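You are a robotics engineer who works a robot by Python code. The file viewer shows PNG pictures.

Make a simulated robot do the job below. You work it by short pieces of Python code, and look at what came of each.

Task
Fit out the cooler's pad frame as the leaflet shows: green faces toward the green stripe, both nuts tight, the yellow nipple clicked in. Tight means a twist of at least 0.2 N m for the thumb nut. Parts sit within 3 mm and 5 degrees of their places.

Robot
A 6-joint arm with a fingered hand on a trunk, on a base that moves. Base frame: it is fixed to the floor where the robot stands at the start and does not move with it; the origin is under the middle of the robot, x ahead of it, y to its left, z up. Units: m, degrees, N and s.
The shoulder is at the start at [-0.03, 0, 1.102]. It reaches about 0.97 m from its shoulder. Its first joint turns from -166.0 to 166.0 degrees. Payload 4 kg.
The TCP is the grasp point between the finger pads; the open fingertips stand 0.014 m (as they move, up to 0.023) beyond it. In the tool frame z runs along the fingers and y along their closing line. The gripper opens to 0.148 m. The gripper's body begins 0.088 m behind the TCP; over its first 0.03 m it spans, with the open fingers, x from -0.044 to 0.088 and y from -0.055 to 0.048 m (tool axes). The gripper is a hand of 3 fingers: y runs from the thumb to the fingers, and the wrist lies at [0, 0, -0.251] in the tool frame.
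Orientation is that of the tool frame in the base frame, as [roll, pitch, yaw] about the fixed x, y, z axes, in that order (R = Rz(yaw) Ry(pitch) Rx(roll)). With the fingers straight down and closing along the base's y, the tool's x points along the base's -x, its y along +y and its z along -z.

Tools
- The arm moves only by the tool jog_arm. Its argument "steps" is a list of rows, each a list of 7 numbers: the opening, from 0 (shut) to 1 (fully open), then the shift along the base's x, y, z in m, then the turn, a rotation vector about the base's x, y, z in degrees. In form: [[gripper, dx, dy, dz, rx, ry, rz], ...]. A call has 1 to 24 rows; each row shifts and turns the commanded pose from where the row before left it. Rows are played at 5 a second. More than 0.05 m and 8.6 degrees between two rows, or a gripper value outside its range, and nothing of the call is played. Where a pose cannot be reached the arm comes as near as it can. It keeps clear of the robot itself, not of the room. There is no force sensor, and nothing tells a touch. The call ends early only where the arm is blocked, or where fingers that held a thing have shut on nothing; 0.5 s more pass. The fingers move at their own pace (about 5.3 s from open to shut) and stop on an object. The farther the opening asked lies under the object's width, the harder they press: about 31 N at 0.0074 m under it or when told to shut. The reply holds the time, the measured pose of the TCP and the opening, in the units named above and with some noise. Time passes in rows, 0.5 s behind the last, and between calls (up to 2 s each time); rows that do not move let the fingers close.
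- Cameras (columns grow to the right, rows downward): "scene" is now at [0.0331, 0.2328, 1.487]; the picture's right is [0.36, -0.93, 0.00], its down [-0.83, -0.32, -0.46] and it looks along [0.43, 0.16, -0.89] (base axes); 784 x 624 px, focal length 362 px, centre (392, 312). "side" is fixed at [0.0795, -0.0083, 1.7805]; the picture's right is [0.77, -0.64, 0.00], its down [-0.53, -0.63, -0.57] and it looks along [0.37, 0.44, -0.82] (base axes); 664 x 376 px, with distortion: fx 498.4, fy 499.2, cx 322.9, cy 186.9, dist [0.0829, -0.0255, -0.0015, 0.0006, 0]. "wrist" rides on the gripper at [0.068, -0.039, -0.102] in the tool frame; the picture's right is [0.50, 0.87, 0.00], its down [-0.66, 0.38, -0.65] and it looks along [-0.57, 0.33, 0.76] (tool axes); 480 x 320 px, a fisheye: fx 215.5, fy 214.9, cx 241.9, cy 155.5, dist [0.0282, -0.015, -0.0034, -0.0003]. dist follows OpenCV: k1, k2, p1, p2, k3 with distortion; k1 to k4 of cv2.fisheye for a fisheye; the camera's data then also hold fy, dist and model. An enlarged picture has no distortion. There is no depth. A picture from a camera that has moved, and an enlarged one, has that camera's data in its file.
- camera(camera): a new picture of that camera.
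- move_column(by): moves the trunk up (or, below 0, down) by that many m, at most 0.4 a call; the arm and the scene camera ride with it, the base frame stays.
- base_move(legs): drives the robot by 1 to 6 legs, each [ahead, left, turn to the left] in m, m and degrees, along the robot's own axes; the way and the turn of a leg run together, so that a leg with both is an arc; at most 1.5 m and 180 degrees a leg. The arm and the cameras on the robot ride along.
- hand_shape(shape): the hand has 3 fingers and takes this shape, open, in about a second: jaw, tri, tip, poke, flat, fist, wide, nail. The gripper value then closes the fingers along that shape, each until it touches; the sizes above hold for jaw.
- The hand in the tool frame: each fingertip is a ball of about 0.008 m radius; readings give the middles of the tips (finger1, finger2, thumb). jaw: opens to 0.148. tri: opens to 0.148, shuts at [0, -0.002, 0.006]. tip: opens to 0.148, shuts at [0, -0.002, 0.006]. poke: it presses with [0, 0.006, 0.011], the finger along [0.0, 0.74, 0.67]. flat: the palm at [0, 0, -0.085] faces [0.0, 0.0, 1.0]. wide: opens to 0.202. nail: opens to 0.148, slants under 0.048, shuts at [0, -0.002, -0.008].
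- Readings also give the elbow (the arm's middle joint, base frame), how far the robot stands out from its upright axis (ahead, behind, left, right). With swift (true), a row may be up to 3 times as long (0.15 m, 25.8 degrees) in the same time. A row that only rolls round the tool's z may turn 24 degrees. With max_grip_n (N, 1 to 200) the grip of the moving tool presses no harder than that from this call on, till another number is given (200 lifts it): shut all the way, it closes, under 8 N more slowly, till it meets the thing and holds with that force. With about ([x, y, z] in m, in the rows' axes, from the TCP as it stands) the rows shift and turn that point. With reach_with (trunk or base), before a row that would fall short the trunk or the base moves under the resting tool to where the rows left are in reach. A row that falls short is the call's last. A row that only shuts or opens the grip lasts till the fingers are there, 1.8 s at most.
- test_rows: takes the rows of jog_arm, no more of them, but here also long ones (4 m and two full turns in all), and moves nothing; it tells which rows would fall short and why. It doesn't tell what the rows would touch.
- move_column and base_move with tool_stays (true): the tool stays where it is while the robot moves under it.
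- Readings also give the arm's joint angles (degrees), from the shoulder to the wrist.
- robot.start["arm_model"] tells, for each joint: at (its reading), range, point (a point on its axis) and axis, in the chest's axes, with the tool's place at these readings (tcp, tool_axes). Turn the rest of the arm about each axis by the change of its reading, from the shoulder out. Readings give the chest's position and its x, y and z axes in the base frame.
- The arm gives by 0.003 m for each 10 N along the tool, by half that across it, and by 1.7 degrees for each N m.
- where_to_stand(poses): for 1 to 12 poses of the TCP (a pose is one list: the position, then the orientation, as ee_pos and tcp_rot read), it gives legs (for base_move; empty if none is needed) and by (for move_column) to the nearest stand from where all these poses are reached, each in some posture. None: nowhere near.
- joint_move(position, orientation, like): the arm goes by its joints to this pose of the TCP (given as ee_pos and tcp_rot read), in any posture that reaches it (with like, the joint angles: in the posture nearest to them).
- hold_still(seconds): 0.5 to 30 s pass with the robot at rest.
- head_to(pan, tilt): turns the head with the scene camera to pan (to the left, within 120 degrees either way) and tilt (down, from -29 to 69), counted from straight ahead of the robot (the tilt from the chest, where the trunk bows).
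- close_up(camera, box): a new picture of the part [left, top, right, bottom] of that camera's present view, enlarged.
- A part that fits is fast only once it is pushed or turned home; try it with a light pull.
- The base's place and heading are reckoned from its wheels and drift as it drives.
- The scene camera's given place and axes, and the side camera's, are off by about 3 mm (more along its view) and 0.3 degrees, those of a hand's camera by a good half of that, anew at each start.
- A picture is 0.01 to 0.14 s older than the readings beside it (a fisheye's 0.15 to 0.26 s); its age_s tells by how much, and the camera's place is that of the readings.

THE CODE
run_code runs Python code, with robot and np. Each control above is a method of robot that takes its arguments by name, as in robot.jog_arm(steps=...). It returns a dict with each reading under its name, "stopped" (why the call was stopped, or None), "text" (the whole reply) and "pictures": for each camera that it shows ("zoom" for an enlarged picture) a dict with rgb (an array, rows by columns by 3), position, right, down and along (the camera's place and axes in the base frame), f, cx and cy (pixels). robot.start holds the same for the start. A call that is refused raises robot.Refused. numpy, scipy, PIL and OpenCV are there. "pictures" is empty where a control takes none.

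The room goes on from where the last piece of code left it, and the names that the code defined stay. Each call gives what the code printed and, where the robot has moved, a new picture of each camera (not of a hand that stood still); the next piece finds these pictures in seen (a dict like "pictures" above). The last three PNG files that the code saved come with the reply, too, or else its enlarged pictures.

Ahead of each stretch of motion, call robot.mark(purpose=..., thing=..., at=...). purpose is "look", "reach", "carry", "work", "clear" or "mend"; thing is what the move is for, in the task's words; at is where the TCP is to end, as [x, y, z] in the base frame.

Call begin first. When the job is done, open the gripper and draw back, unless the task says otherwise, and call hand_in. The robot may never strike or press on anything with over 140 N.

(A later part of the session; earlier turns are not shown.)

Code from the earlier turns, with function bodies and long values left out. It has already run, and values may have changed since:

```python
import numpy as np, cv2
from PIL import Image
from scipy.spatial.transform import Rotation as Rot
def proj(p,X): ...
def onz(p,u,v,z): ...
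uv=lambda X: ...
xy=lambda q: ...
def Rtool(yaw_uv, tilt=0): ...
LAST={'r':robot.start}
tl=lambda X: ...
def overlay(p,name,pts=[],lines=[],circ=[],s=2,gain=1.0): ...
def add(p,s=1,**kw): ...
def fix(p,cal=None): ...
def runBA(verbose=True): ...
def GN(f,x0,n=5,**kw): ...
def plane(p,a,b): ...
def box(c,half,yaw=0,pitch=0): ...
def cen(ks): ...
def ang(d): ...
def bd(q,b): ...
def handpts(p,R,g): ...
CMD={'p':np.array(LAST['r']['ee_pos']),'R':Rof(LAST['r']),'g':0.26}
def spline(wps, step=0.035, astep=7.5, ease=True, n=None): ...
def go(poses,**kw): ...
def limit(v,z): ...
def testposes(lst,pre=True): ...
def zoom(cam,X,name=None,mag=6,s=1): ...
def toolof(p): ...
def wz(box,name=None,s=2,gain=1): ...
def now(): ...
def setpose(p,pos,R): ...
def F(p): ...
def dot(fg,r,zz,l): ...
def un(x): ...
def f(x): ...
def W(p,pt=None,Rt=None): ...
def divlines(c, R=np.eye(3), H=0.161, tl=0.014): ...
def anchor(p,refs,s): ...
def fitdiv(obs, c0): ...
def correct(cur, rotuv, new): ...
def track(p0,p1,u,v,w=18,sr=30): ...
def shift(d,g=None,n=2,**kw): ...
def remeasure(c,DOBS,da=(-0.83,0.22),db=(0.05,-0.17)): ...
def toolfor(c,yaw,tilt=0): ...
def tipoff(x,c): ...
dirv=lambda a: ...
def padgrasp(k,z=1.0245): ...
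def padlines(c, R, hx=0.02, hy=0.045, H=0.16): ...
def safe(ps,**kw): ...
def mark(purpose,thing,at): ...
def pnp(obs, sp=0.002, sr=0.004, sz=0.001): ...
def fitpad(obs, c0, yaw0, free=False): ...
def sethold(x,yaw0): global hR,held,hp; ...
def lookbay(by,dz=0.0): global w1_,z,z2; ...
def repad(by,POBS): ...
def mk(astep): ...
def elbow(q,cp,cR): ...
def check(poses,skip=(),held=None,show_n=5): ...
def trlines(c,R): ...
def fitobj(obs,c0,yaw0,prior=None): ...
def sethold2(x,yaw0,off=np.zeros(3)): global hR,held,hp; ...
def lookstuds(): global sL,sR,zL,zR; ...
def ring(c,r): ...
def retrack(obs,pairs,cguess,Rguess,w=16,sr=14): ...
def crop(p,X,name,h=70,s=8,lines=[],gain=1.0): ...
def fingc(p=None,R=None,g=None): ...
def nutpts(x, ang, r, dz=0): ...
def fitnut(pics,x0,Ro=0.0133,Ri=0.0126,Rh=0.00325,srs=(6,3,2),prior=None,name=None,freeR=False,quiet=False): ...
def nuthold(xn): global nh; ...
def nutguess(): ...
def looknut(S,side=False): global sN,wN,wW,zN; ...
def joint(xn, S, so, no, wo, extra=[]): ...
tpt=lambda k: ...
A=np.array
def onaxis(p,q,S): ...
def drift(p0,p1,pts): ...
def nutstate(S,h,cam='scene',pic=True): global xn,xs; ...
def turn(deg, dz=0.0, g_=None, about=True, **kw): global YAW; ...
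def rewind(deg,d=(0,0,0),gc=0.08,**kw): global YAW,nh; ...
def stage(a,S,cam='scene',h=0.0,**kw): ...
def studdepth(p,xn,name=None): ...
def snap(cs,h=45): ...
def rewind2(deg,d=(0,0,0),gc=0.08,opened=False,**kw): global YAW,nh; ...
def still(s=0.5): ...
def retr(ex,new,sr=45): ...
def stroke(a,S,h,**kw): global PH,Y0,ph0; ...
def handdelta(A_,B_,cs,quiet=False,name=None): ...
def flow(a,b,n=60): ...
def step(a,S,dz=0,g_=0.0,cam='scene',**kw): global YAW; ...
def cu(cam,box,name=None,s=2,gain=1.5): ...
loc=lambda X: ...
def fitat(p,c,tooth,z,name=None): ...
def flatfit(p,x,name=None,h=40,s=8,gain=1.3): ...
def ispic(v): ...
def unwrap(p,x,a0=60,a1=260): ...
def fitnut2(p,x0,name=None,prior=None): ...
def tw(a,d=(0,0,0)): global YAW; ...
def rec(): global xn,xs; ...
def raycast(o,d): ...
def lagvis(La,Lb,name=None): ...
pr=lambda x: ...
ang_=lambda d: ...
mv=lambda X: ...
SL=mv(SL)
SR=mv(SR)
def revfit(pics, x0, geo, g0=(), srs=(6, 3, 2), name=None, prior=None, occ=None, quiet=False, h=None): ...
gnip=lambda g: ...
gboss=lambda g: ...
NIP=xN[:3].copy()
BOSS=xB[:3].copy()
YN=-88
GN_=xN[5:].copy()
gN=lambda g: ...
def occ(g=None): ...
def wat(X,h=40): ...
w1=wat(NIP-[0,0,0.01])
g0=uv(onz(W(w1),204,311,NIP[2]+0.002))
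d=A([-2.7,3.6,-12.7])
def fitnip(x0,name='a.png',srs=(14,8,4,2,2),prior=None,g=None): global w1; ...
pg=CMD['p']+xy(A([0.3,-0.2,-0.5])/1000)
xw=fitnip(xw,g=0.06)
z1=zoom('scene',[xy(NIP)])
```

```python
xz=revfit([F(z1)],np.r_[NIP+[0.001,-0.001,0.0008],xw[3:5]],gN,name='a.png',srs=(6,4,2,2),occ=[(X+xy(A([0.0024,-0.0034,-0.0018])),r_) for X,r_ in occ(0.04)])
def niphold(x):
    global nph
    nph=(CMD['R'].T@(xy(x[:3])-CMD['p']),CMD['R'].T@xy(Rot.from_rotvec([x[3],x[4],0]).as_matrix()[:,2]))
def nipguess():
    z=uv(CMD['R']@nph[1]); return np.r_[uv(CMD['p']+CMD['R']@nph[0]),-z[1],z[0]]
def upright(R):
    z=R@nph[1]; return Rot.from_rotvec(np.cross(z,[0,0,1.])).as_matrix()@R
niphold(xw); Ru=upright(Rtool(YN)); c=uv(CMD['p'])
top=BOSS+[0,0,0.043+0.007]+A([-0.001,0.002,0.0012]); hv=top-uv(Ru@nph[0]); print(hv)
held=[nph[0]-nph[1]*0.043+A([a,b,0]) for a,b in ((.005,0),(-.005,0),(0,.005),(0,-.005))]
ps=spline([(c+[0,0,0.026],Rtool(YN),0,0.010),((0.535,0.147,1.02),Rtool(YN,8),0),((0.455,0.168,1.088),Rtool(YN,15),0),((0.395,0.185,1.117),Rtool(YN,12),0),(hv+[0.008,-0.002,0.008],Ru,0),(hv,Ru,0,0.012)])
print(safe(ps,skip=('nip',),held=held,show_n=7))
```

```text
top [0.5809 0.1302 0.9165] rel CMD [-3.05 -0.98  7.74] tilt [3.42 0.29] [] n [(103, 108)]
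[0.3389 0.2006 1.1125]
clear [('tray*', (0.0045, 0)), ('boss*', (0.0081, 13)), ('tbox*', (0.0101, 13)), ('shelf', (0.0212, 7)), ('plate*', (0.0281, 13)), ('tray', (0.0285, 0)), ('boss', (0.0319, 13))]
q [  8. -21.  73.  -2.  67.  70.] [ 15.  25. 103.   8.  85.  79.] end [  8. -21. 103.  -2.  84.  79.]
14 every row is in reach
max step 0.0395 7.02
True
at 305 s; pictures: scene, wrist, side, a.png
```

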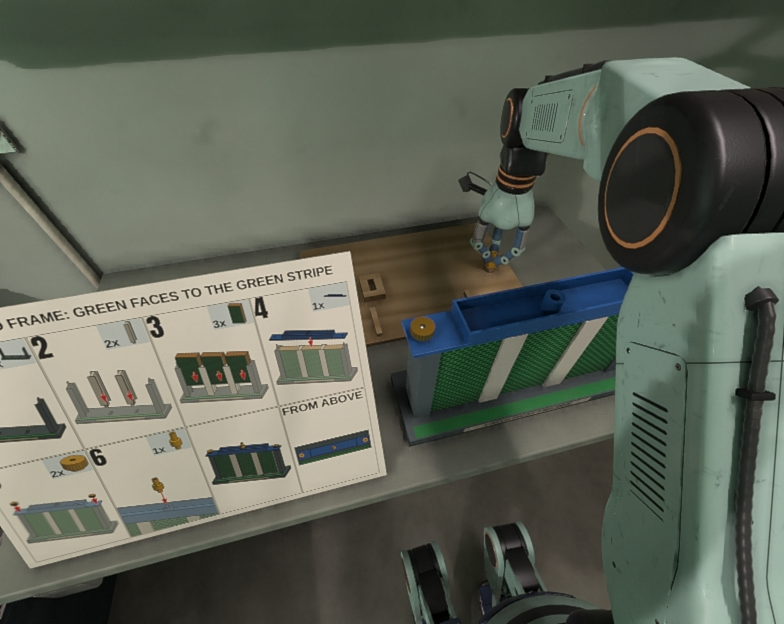

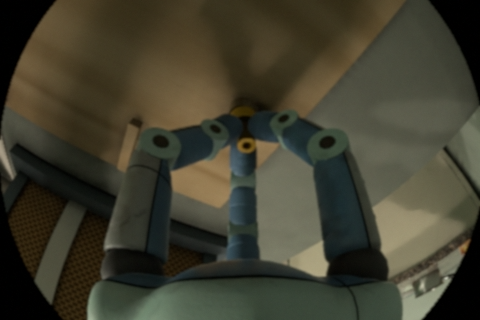

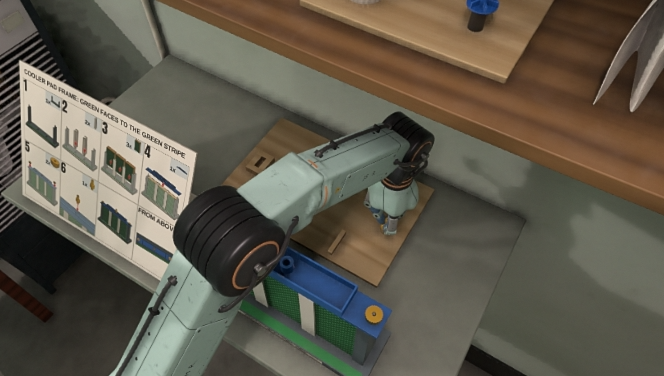

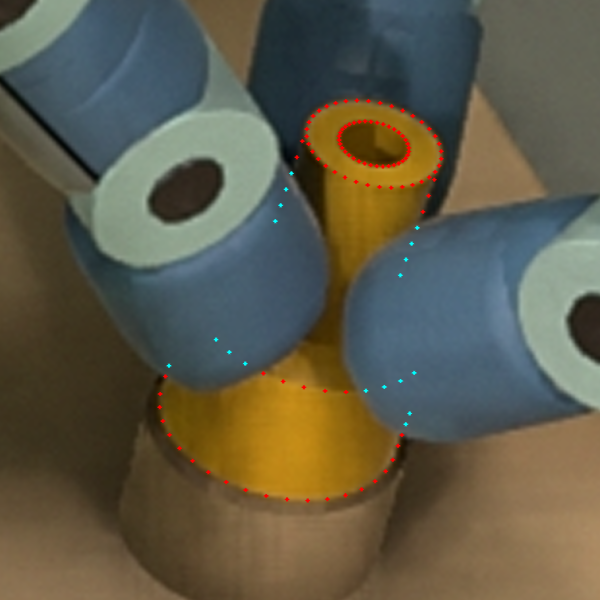

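```python
mark('carry','yellow nipple',hv)
r=go(ps); still(0.5)
xw=fitnip(nipguess(),g=0.04,srs=(10,6,4,2,2))
z1=zoom('scene',[xy(BOSS+[0,0,0.025])]); s1=zoom('side',[xy(BOSS+[0,0,0.025])])
Image.fromarray(np.hstack([cv2.resize(crop(F(p_),xy(BOSS+[0,0,0.025]),None,h=170,s=3,gain=1.5),(750,750)) for p_ in (z1,s1)])).save('b.png')
overlay(W(w1),'c.png',gain=1.4)
```

```text
t 308.0 stopped None uvz [0.3385 0.1995 1.1128] rot [176.8, -1.7, 20.7] w 0.0064 q [8.4, -21.5, 0.0, 103.9, -1.1, 83.5, 77.7] 
 tips [[0.0104, 0.0062, 0.0056], [-0.0089, 0.0055, 0.006], [0.0001, -0.0085, 0.0046]]
 err mm [-0.4 -1.2  0.3] deg [ 0.4  -0.1   0.44] chest [-0.0989, 0.2411, 0.9798]
t 308.5 stopped None uvz [0.3384 0.1995 1.1127] rot [176.8, -1.7, 20.7] w 0.0064 q [8.5, -21.5, 0.0, 103.9, -1.1, 83.5, 77.7] 
 tips [[0.0104, 0.0062, 0.0056], [-0.0089, 0.0055, 0.006], [0.0001, -0.0085, 0.0046]]
top [0.3405 0.1988 1.1167] rel CMD [ 1.56 -1.78  4.17] tilt [2.33 0.3 ] [] n [(78, 92)]
at 308 s; pictures: scene, wrist, side, a.png, b.png, c.png
```

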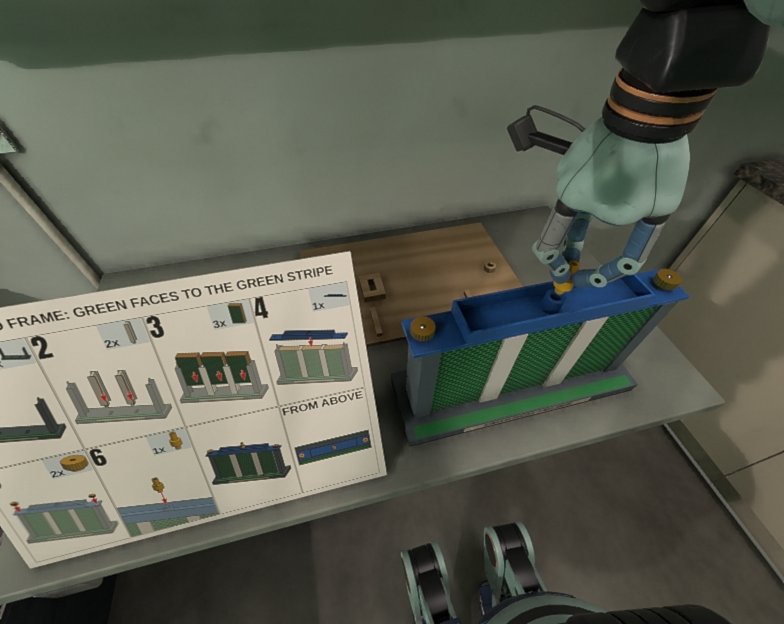

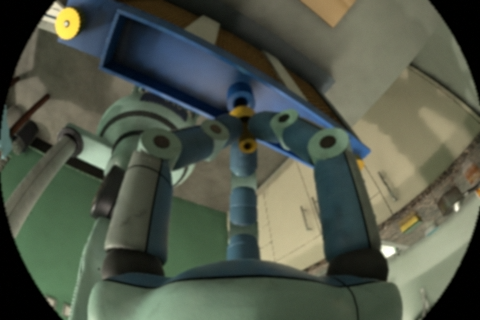

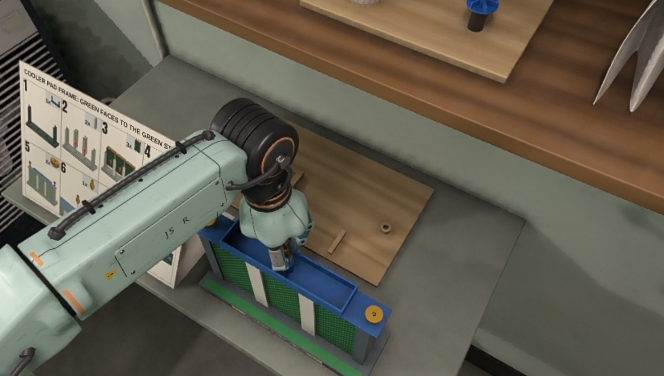

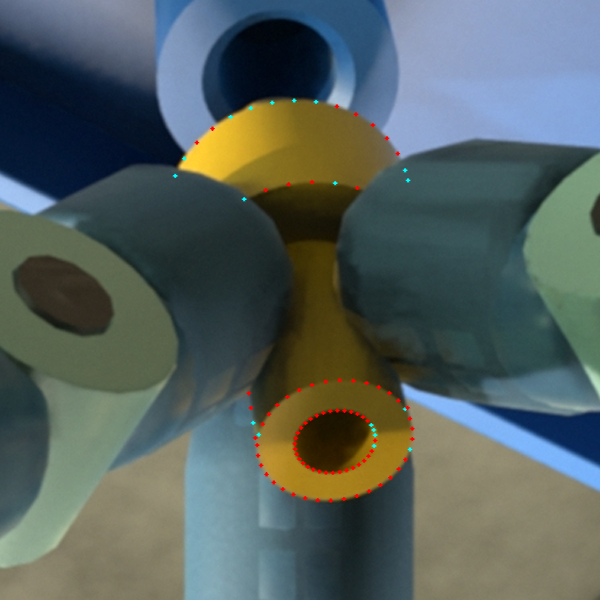

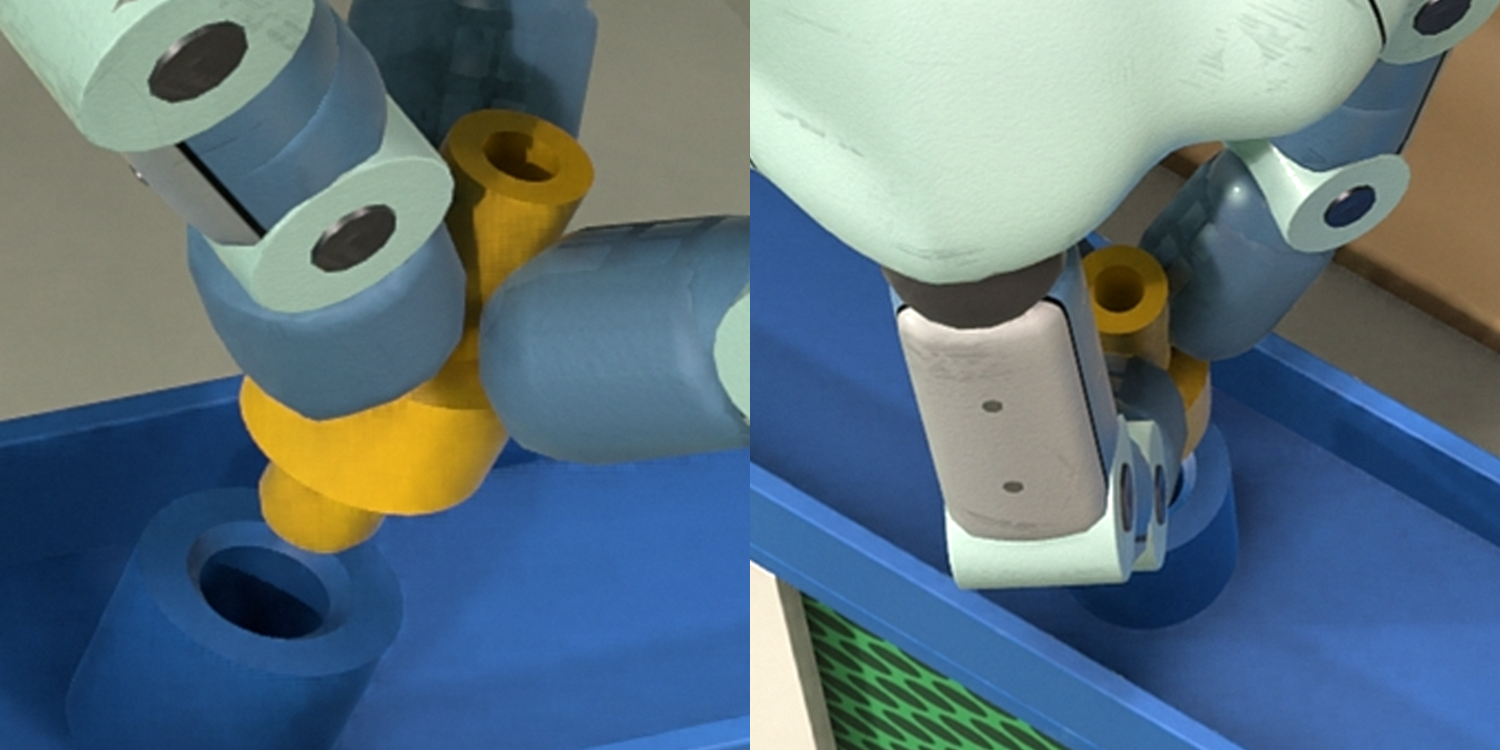

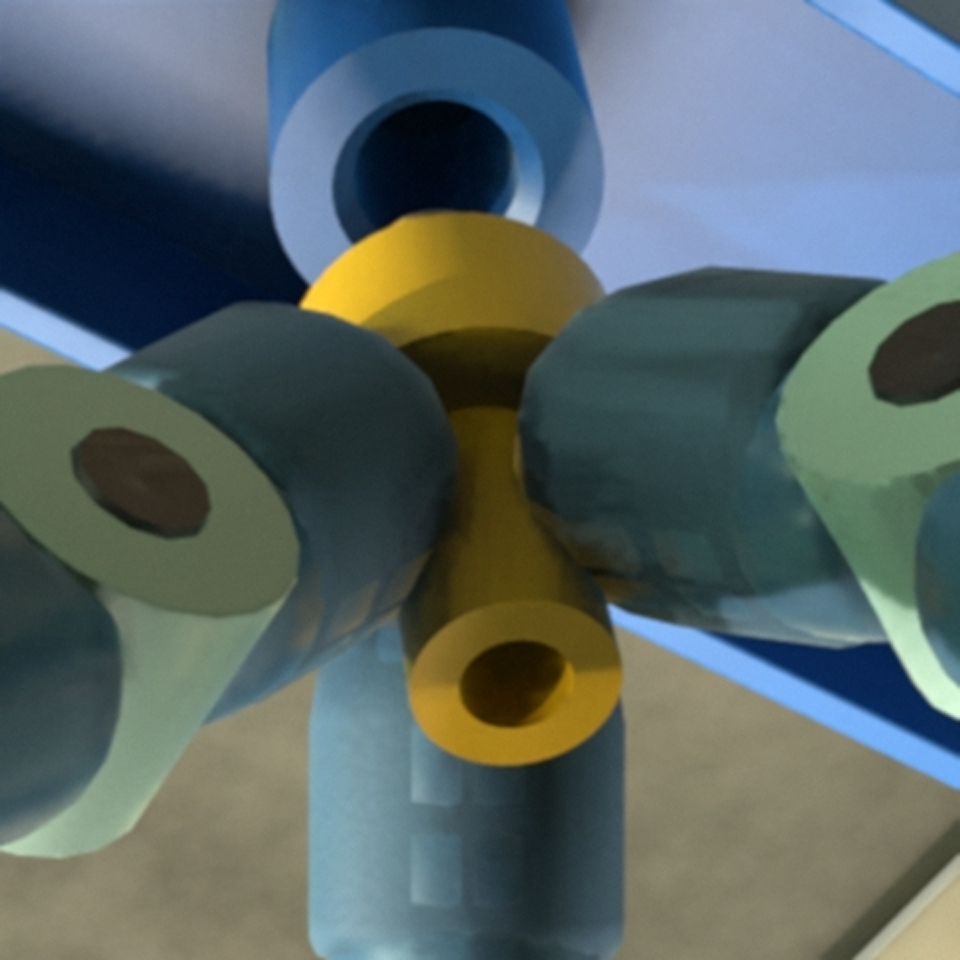

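```python
GB=A([0.011,0.007,0.0054,0.0016]); gB=lambda g:gboss(GB)
def nipocc(x): 
    R=Rot.from_rotvec([x[3],x[4],0]).as_matrix(); return [(xy(x[:3]+R@A([a,b,-z_])),r_) for a,b,z_,r_ in [(0,0,.024,.0105),(0,0,.028,.0102),(0,0,.036,.0056),(0,0,.040,.0056)]]
def anchored(p,x,oc,name=None):
    o=uv(p['position']); dv=(BOSS-o)/np.linalg.norm(BOSS-o)
    b=revfit([p],np.r_[BOSS+(BW if p['cam']=='wrist' else 0),0,0],gB,srs=(12,6,3,2,2) if p['cam']=='wrist' else (4,2,2),occ=oc+nipocc(x),prior=lambda y:np.r_[y[3:5]/0.003,(y[:3]-BOSS)@dv/(0.002 if p['cam']=='wrist' else 0.0001)],name=name)
    q=dict(p); q['position']=A(p['position'])+xy(BOSS-b[:3]); return q,b[:3]-BOSS
BW=uv(onz(W(w1),219,93,BOSS[2]+0.001))-BOSS; print(BW)
pw_,BW=anchored(W(w1),xw,occ(0.04),'a.png'); pz_,bz=anchored(F(z1),np.r_[xw[:3]-BW,xw[3:5]],occ(0.04),'b.png'); print(BW,bz)
gN2=lambda g:(gnip(GN_)[0]+[(g[0],-0.030,-g[1])],gnip(GN_)[1]+[(g[0],-g[1])])
oc=[(X-xy(BW),r_+0.0004) for X,r_ in occ(0.03)]
xj=revfit([pw_,pz_,F(s1)],np.r_[xw[:3]-BW,xw[3:5]],gN2,(0.005,0.041),srs=(6,4,3,2,2),occ=oc,name='c.png')
def tipof(x,L=0.042): return x[:3]-Rot.from_rotvec([x[3],x[4],0]).as_matrix()[:,2]*L
print('tip - boss mm',((tipof(xj)-BOSS)*1000).round(2))
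```

```text
[-0.      0.0025  0.001 ]
top [0.3412 0.2001 1.0664] rel CMD [  2.28  -0.54 -46.14] tilt [0.02 0.04] [] n [(60, 65)]
top [0.3414 0.1977 1.0656] rel CMD [  2.54  -2.91 -46.93] tilt [ 0.04 -0.04] [] n [(63, 68)]
[-0.0003  0.0024  0.0008] [-0.  0. -0.]
top [0.3404 0.1962 1.1154] rel CMD [ 1.5  -4.45  2.86] tilt [2.14 0.12] [ 4.94 40.1 ] n [(81, 97), (52, 90), (46, 61)]
tip - boss mm [-1.14  0.04  7.82]
at 308 s; pictures: a.png, b.png, c.png
```

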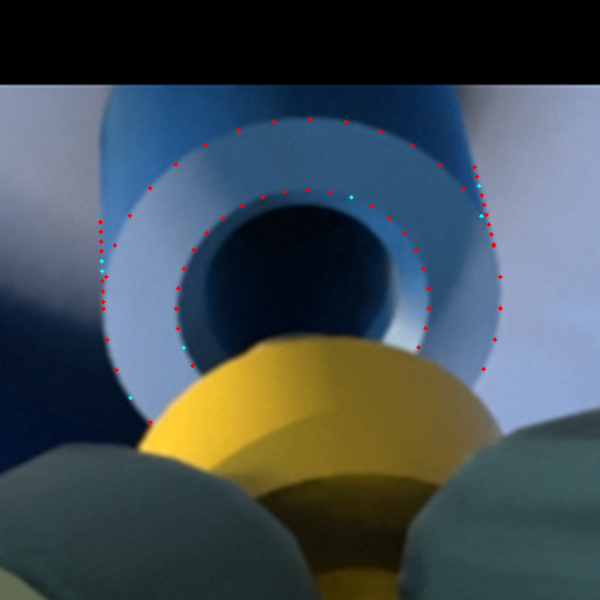

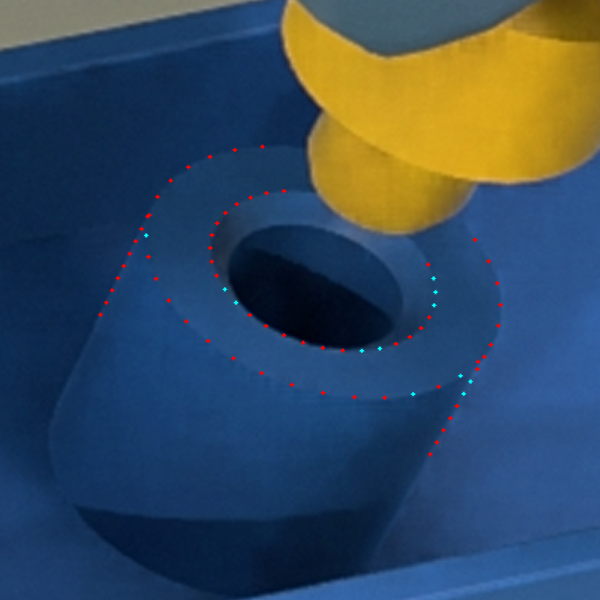

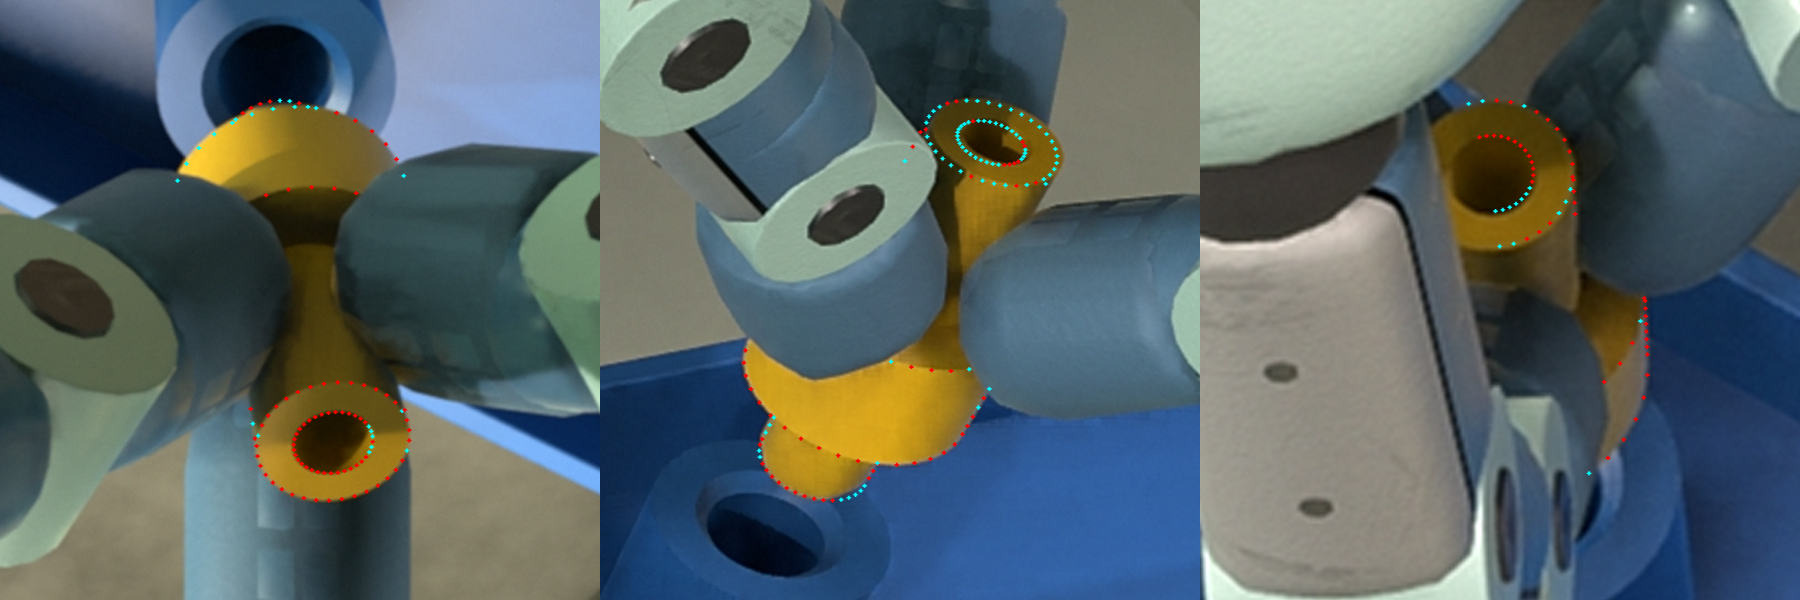

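```python
def nipmeas(name='a.png',boss=True):
    global xw,xj,z1,s1,BW,pw_,pz_
    xw=fitnip(nipguess(),g=0.04,srs=(10,6,4,2,2),name=None); niphold(xw)
    z1=zoom('scene',[xy(BOSS+[0,0,0.02])]); s1=zoom('side',[xy(BOSS+[0,0,0.02])])
    pw_,BW=anchored(W(w1),xw,occ(0.04)); pz_,bz=anchored(F(z1),np.r_[xw[:3]-BW,xw[3:5]],occ(0.04))
    oc=[(X-xy(BW),r_+0.0004) for X,r_ in occ(0.03)]
    xj=revfit([pw_,pz_,F(s1)],np.r_[xw[:3]-BW,xw[3:5]],lambda g:gN2((0.005,0.040)),srs=(6,4,3,2,2),occ=oc,name=name)
    print('tip - boss mm',((tipof(xj)-BOSS)*1000).round(2),'collar - boss',((tipof(xj,0.030)-BOSS)*1000).round(2),'BW',(BW*1000).round(2),'bz',(bz*1000).round(2))
niphold(xw)
D=Rot.from_rotvec(xy(A([-np.radians(2.3),-np.radians(0.15),0]))).as_matrix(); tp_=xy(tipof(xj)+BW)
pn=tp_+xy(A([0.0011,-0.0001,-0.0073]))+D@(CMD['p']-tp_); Rn=D@CMD['R']
mark('carry','yellow nipple',uv(pn))
ps=spline([(uv(pn),Rn,0)],n=3); check(ps)
r=go(ps); still(0.5); nipmeas()
```

```text
clear [('boss', (0.0243, 2)), ('tbox', (0.0263, 2)), ('plate', (0.0443, 2)), ('pM', (0.0517, 2)), ('e1', (0.0563, 2))]
q [  5. -21. 104.  -5.  82.  79.] [  7. -21. 105.  -2.  83.  82.] end [  5. -21. 105.  -5.  82.  82.]
t 309.3 stopped None uvz [0.3401 0.2015 1.1039] rot [174.4, -1.9, 20.7] w 0.0059 q [5.9, -21.7, 0.0, 105.5, -4.0, 81.6, 80.6] 
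 tips [[0.0109, 0.0071, 0.0065], [-0.0089, 0.0055, 0.006], [-0.0003, -0.0092, 0.0051]]
 err mm [ 0.2 -0.5 -1.3] deg [ 0.31 -0.24  0.37] chest [-0.099, 0.2411, 0.9798]
t 309.8 stopped None uvz [0.3403 0.2017 1.1038] rot [174.5, -1.9, 20.7] w 0.0059 q [5.9, -21.7, 0.0, 105.5, -4.0, 81.5, 80.6] 
 tips [[0.0104, 0.0062, 0.0061], [-0.0089, 0.0055, 0.006], [-0.0003, -0.0092, 0.0051]]
top [0.3413 0.2002 1.1095] rel CMD [ 1.39 -1.91  4.31] tilt [ 0.05 -0.4 ] [] n [(70, 88)]
top [0.3399 0.2008 1.0667] rel CMD [ -0.01  -1.23 -38.48] tilt [0.02 0.04] [] n [(41, 53)]
top [0.3415 0.1977 1.0656] rel CMD [  1.56  -4.34 -39.58] tilt [ 0.03 -0.06] [] n [(56, 67)]
top [0.3421 0.1964 1.1073] rel CMD [ 2.2  -5.65  2.11] tilt [ 0.33 -0.67] [] n [(65, 89), (84, 118), (83, 84)]
tip - boss mm [ 1.15 -1.06 -0.31] collar - boss [ 1.01 -1.13 11.69] BW [-1.56  3.13  1.09] bz [ 0.01  0.02 -0.01]
at 310 s; pictures: scene, wrist, side, a.png
```

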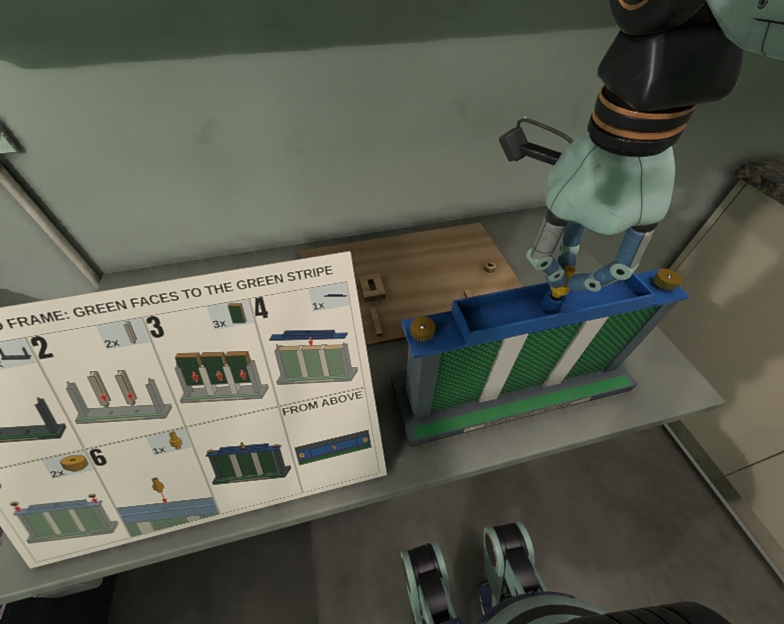

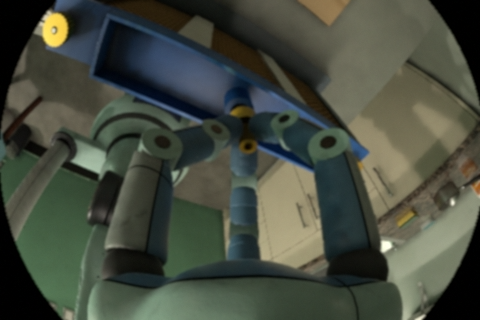

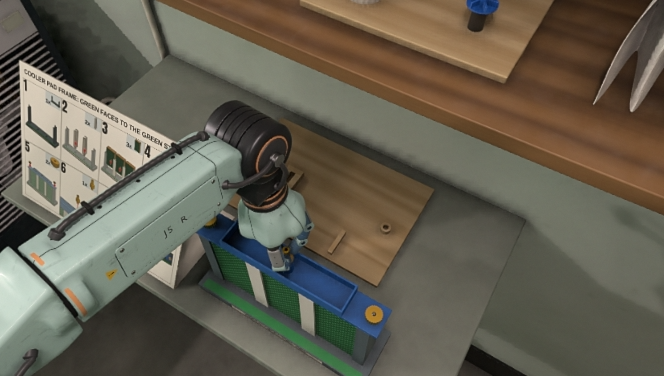

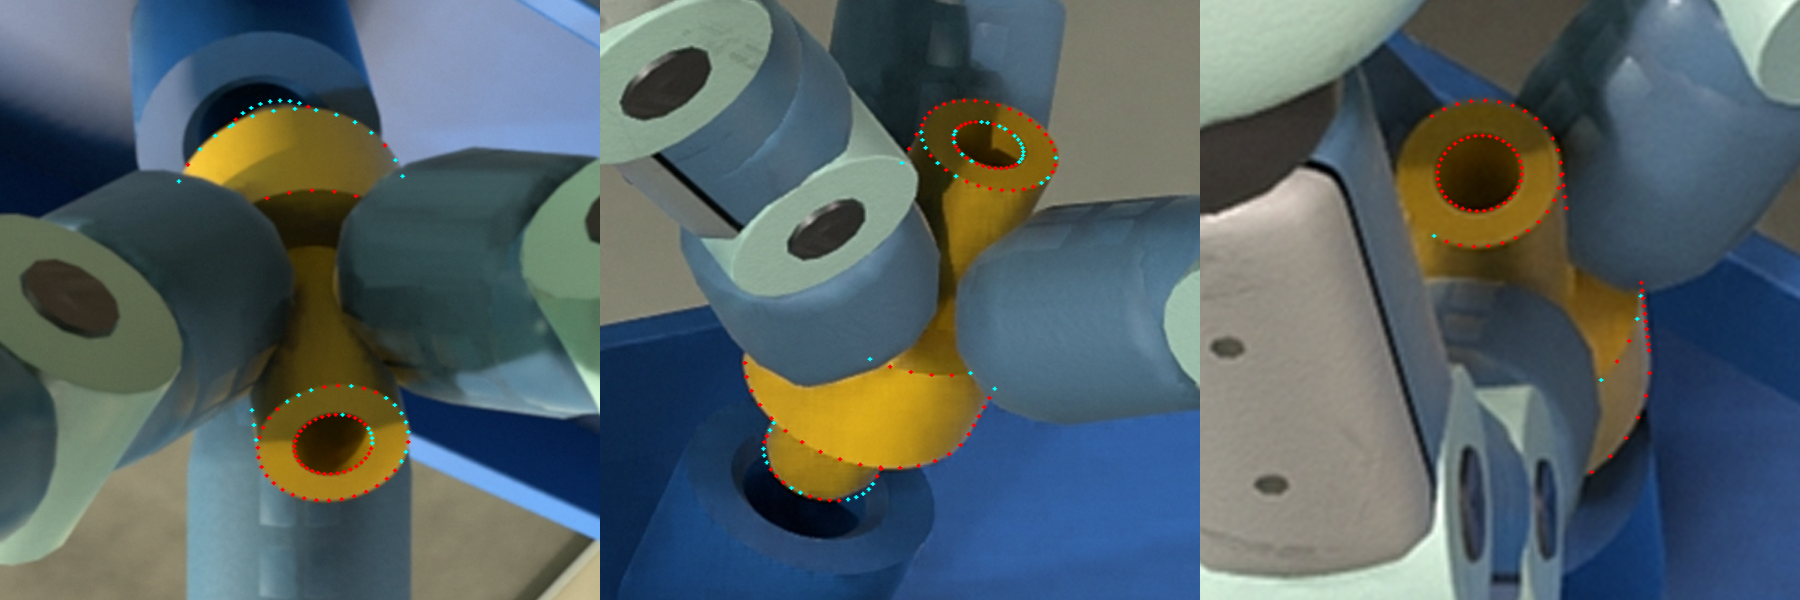

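```python
c=uv(CMD['p']); mark('carry','yellow nipple',c+A([-0.9,1.0,-9])/1000)
r=go([(xy(c+A(d)/1000),CMD['R'],0) for d in ([-0.9,1.0,-1.0],[-0.9,1.0,-3.5],[-0.9,1.0,-6.5],[-0.9,1.0,-9])]); still(0.5); nipmeas()
```

```text
t 311.1 stopped None uvz [0.3379 0.2008 1.0941] rot [174.5, -1.9, 20.7] w 0.0064 q [5.6, -21.9, 0.0, 107.2, -4.1, 80.1, 81.0] 
 tips [[0.0104, 0.0062, 0.0061], [-0.0089, 0.0055, 0.006], [-0.0002, -0.0088, 0.0045]]
 err mm [-1.1 -2.3 -2.1] deg [ 0.41 -0.24  0.37] chest [-0.0988, 0.2411, 0.9798]
t 311.6 stopped None uvz [0.3379 0.2008 1.094 ] rot [174.5, -1.9, 20.7] w 0.0065 q [5.6, -21.9, 0.0, 107.2, -4.0, 80.1, 81.0] 
 tips [[0.0104, 0.0062, 0.0061], [-0.0089, 0.0055, 0.006], [-0.0002, -0.0088, 0.0045]]
top [0.3405 0.2014 1.1006] rel CMD [ 1.52 -1.7   4.38] tilt [-0.01 -0.32] [] n [(77, 93)]
top [0.3403 0.2005 1.0663] rel CMD [  1.29  -2.55 -29.85] tilt [0.05 0.04] [] n [(25, 29)]
top [0.3414 0.1978 1.0656] rel CMD [  2.45  -5.3  -30.62] tilt [ 0.03 -0.03] [] n [(33, 36)]
top [0.3419 0.1987 1.1001] rel CMD [ 2.87 -4.33  3.95] tilt [-0.2  -0.11] [] n [(80, 96), (29, 58), (20, 40)]
tip - boss mm [ 0.5   0.88 -7.47] collar - boss [0.48 0.92 4.53] BW [-1.16  2.81  0.73] bz [ 0.01  0.06 -0.04]
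at 312 s; pictures: scene, wrist, side, a.png
```

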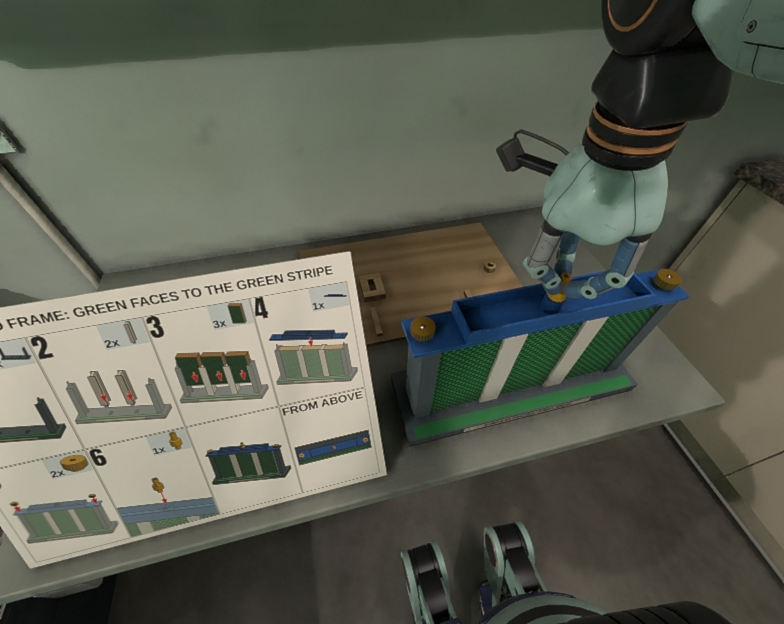

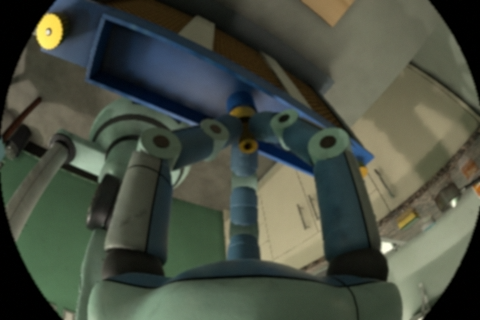

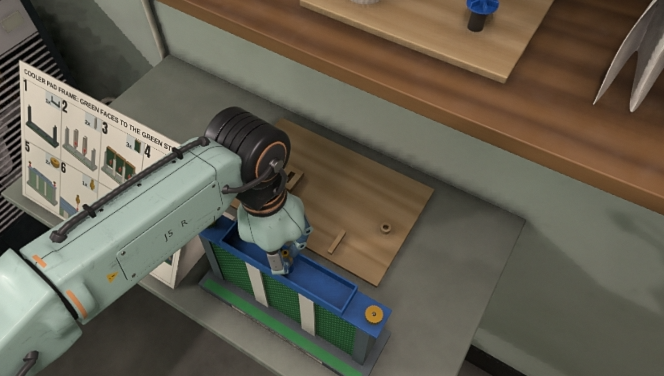

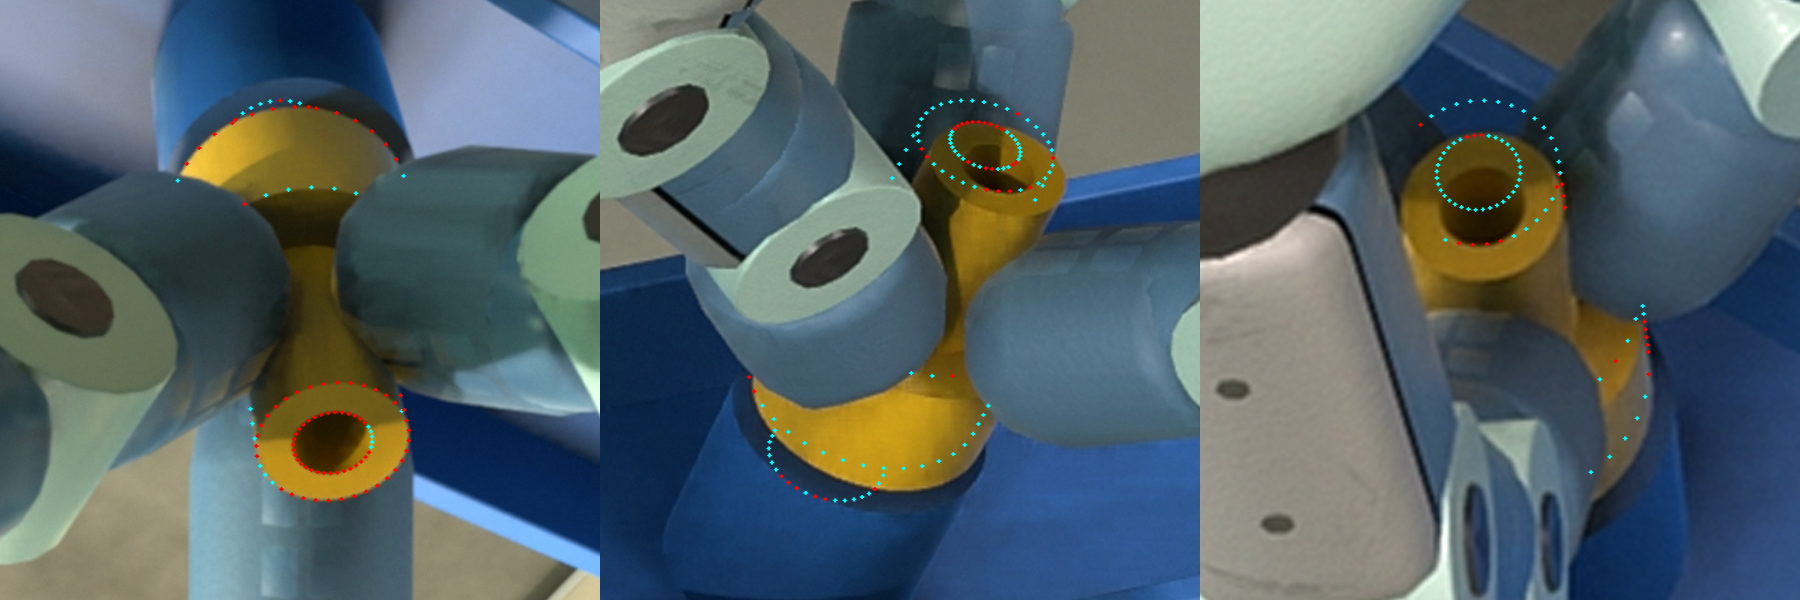

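```python
HL=[]
def gapmeas(z0,name='a.png'):
    global xj,z1,s1,xw
    z1=zoom('scene',[xy(BOSS+[0,0,0.02])]); s1=zoom('side',[xy(BOSS+[0,0,0.02])])
    oc=[(X-xy(A([-0.001,0.003,0.002])),r_+0.0004) for X,r_ in occ(0.03 if CMD['g']<0.05 else None)]
    xj=revfit([F(z1),F(s1)],np.r_[BOSS+[0,0,0.030+z0],0,0],gN,srs=(7,5,3,2,2),occ=oc,name=name)
    xw=fitnip(nipguess(),g=0.04,srs=(10,6,4,2,2),name='b.png'); niphold(xw)
    HL.append(dict(p=uv(CMD['p']),xj=xj,xw=xw,z1=z1,s1=s1,w1=w1,zR=zoom('scene',[xy(SR)]),sR=zoom('side',[xy(SR)]),zL=zoom('scene',[xy(SL)]),r=LAST['r']))
    print('CMD z',CMD['p'][2].round(4),'collar - boss',((tipof(xj,0.030)-BOSS)*1000).round(2))
gapmeas(0.0022)
```

```text
top [0.3406 0.1976 1.0982] rel CMD [ 1.56 -5.41  2.06] tilt [ 0.45 -0.69] [] n [(72, 96), (80, 83)]
top [0.3405 0.2014 1.1006] rel CMD [ 1.53 -1.69  4.4 ] tilt [-0.02 -0.3 ] [] n [(78, 93)]
CMD z 1.0962 collar - boss [-0.52  0.18  2.63]
at 312 s; pictures: a.png, b.png
```

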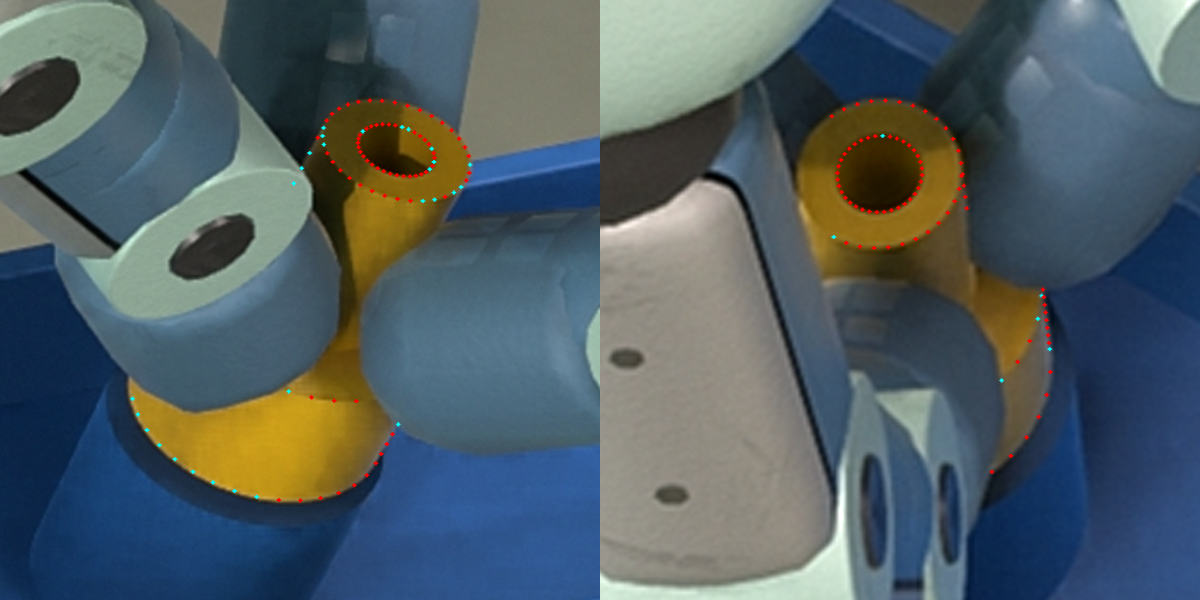

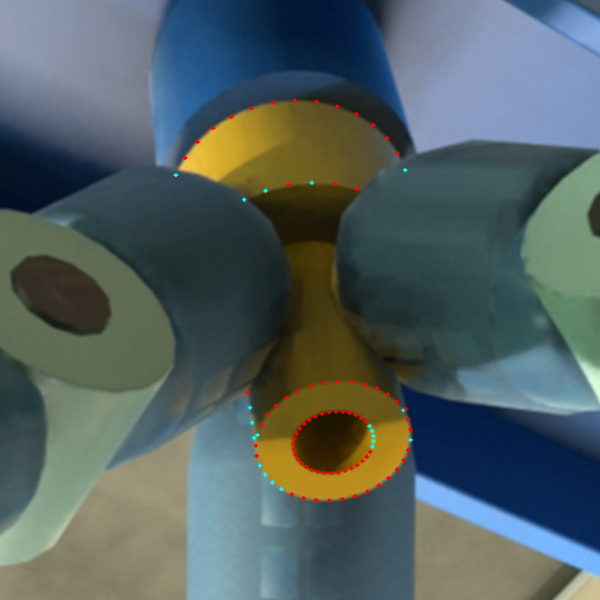

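```python
c=uv(CMD['p']); Z0=c[2]-0.0026; mark('work','yellow nipple',c+A([0.4,0,-8])/1000)
r=go([(xy(c+A(d)/1000),CMD['R'],0) for d in ([0.4,0,-2],[0.4,0,-4],[0.4,0,-6],[0.4,0,-8])]); still(0.5)
nph=(nph[0]+[0,0,-0.0015],nph[1]); gapmeas(0.0005)
```

```text
t 312.7 stopped None uvz [0.3391 0.2021 1.0914] rot [174.4, -2.1, 20.8] w 0.0071 q [5.4, -21.9, 0.0, 107.7, -4.2, 79.3, 81.2] 
 tips [[0.0104, 0.0062, 0.0061], [-0.0101, 0.0058, 0.0047], [-0.0002, -0.0088, 0.0045]]
 err mm [-0.3 -1.   3.2] deg [ 0.31 -0.44  0.47] chest [-0.0994, 0.241, 0.9799]
t 313.2 stopped None uvz [0.339  0.2022 1.0914] rot [174.3, -2.1, 20.8] w 0.0069 q [5.4, -21.9, 0.0, 107.8, -4.3, 79.3, 81.3] 
 tips [[0.0104, 0.0062, 0.0061], [-0.0101, 0.0058, 0.0047], [-0.0002, -0.0088, 0.0045]]
top [0.3418 0.1977 1.0958] rel CMD [ 2.37 -5.33  7.58] tilt [0.18 0.2 ] [] n [(66, 89), (51, 82)]
top [0.3412 0.2013 1.0929] rel CMD [ 1.84 -1.73  4.73] tilt [-0.22  0.93] [] n [(79, 95)]
CMD z 1.0882 collar - boss [0.22 0.12 0.16]
at 313 s; pictures: scene, wrist, side, a.png, b.png
```

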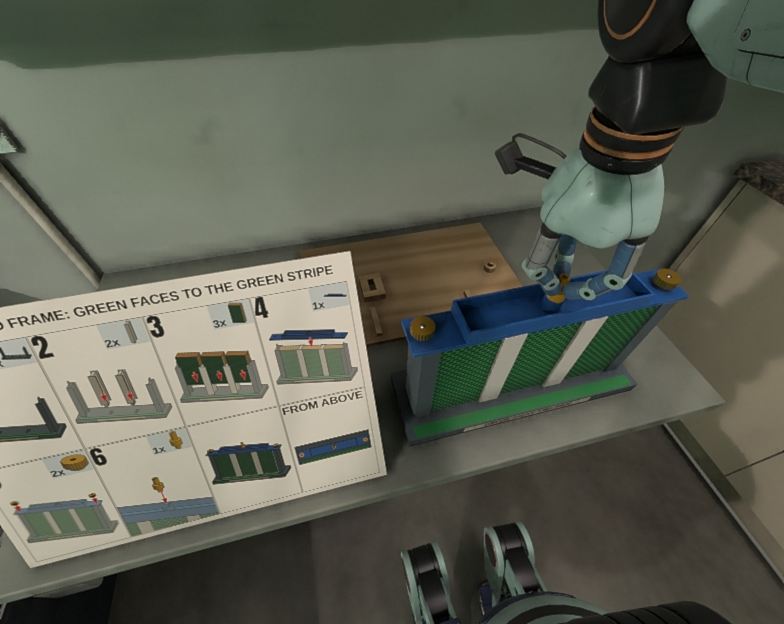

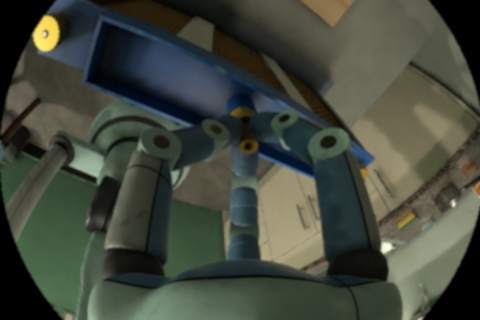

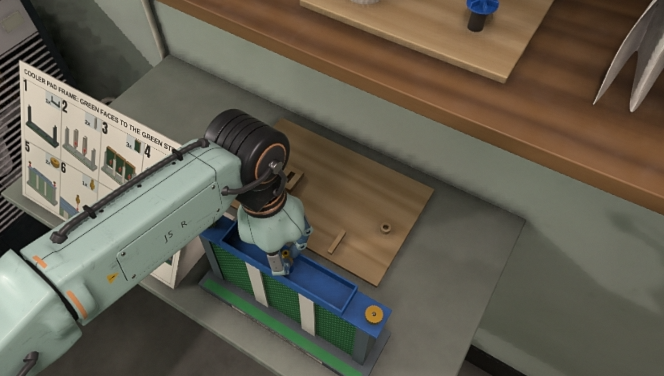

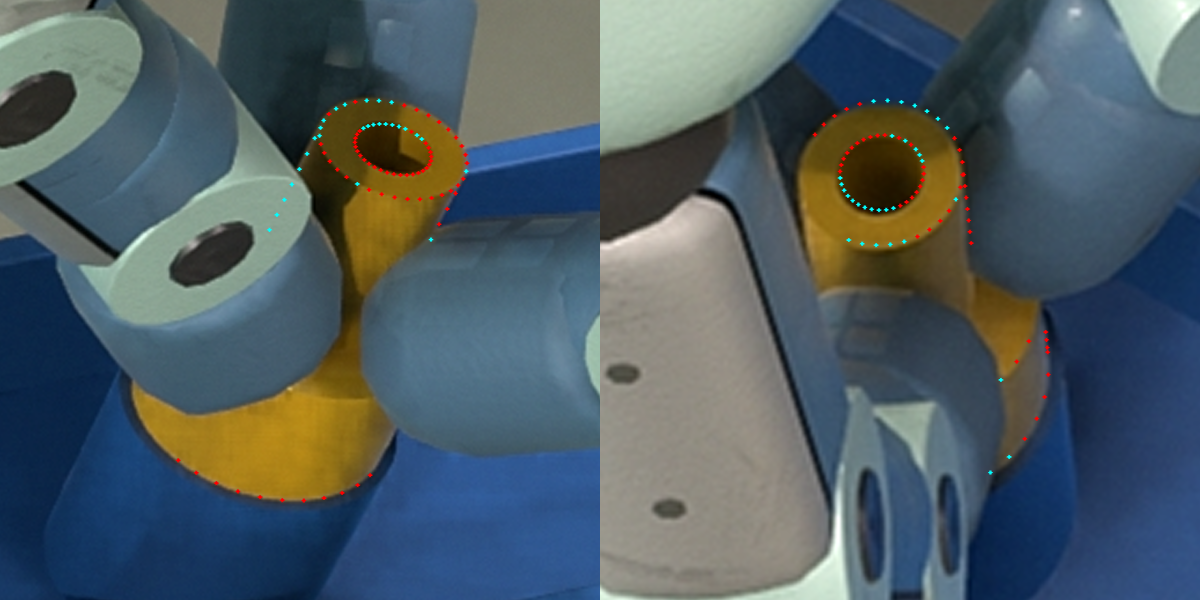

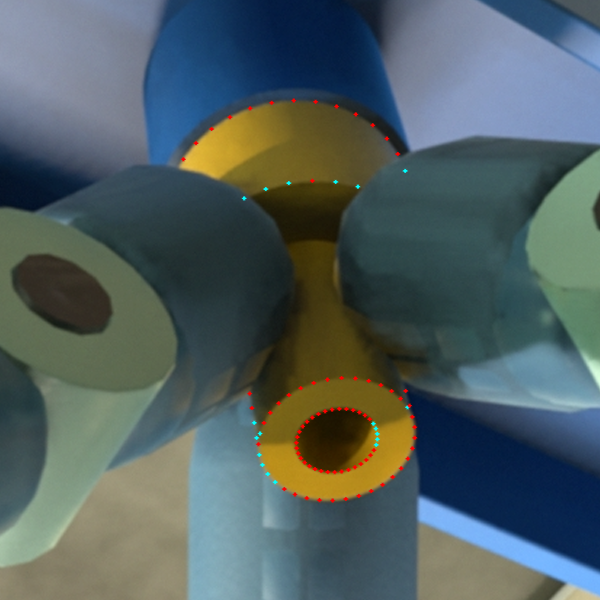

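```python
c=uv(CMD['p']); tz=Z0+0.0018; mark('work','yellow nipple',[c[0],c[1],tz])
r=go([(xy(A([c[0]-0.0003,c[1],z_])),CMD['R'],0) for z_ in (c[2]+0.003,Z0,tz)]); still(0.5); gapmeas(0.0003)
def cmp(a,b):
    for k,X in (('sR',SR),('zR',SR),('zL',SL),('s1',BOSS+[0,0,0.030]),('z1',BOSS+[0,0,0.030])):
        q=proj(F(a[k]),xy(X))[0]; print(k,drift(a[k],b[k],[q])[0],end=' ')
    print()
cmp(HL[-2],HL[-1]); cmp(HL[0],HL[-1])
```

```text
t 314.1 stopped None uvz [0.3392 0.2023 1.0928] rot [174.4, -1.8, 20.7] w 0.0059 q [5.5, -21.8, 0.0, 107.5, -4.1, 79.8, 81.1] 
 tips [[0.0097, 0.0068, 0.006], [-0.0091, 0.0062, 0.0054], [-0.0002, -0.0088, 0.0045]]
 err mm [ 0.1 -0.8 -2.6] deg [ 0.3  -0.14  0.37] chest [-0.0987, 0.2411, 0.9798]
t 314.6 stopped None uvz [0.3392 0.2023 1.0928] rot [174.4, -1.9, 20.7] w 0.0058 q [5.5, -21.8, 0.0, 107.5, -4.1, 79.7, 81.1] 
 tips [[0.0097, 0.0068, 0.006], [-0.0091, 0.0062, 0.0054], [-0.0002, -0.0088, 0.0045]]
top [0.3414 0.1977 1.0957] rel CMD [ 2.33 -5.4   0.37] tilt [0.01 0.43] [] n [(74, 98), (79, 86)]
top [0.3407 0.2012 1.0995] rel CMD [ 1.65 -1.9   4.1 ] tilt [-0.42  0.67] [] n [(72, 91)]
CMD z 1.0954 collar - boss [-0.24 -0.04  0.15]
sR [-0.01 -0.02  1.  ] zR [3.14 1.54 0.96] zL [0.36 2.2  0.97] s1 [-0.03 -0.1   1.  ] z1 [2.21 1.92 0.98] 
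sR [ 0.01 -0.03  1.  ] zR [-3.86  0.79  0.97] zL [-0.34  0.46  0.97] s1 [2.48 1.72 0.98] z1 [-6.92 14.32  0.83]
at 315 s; pictures: scene, wrist, side, a.png, b.png
```

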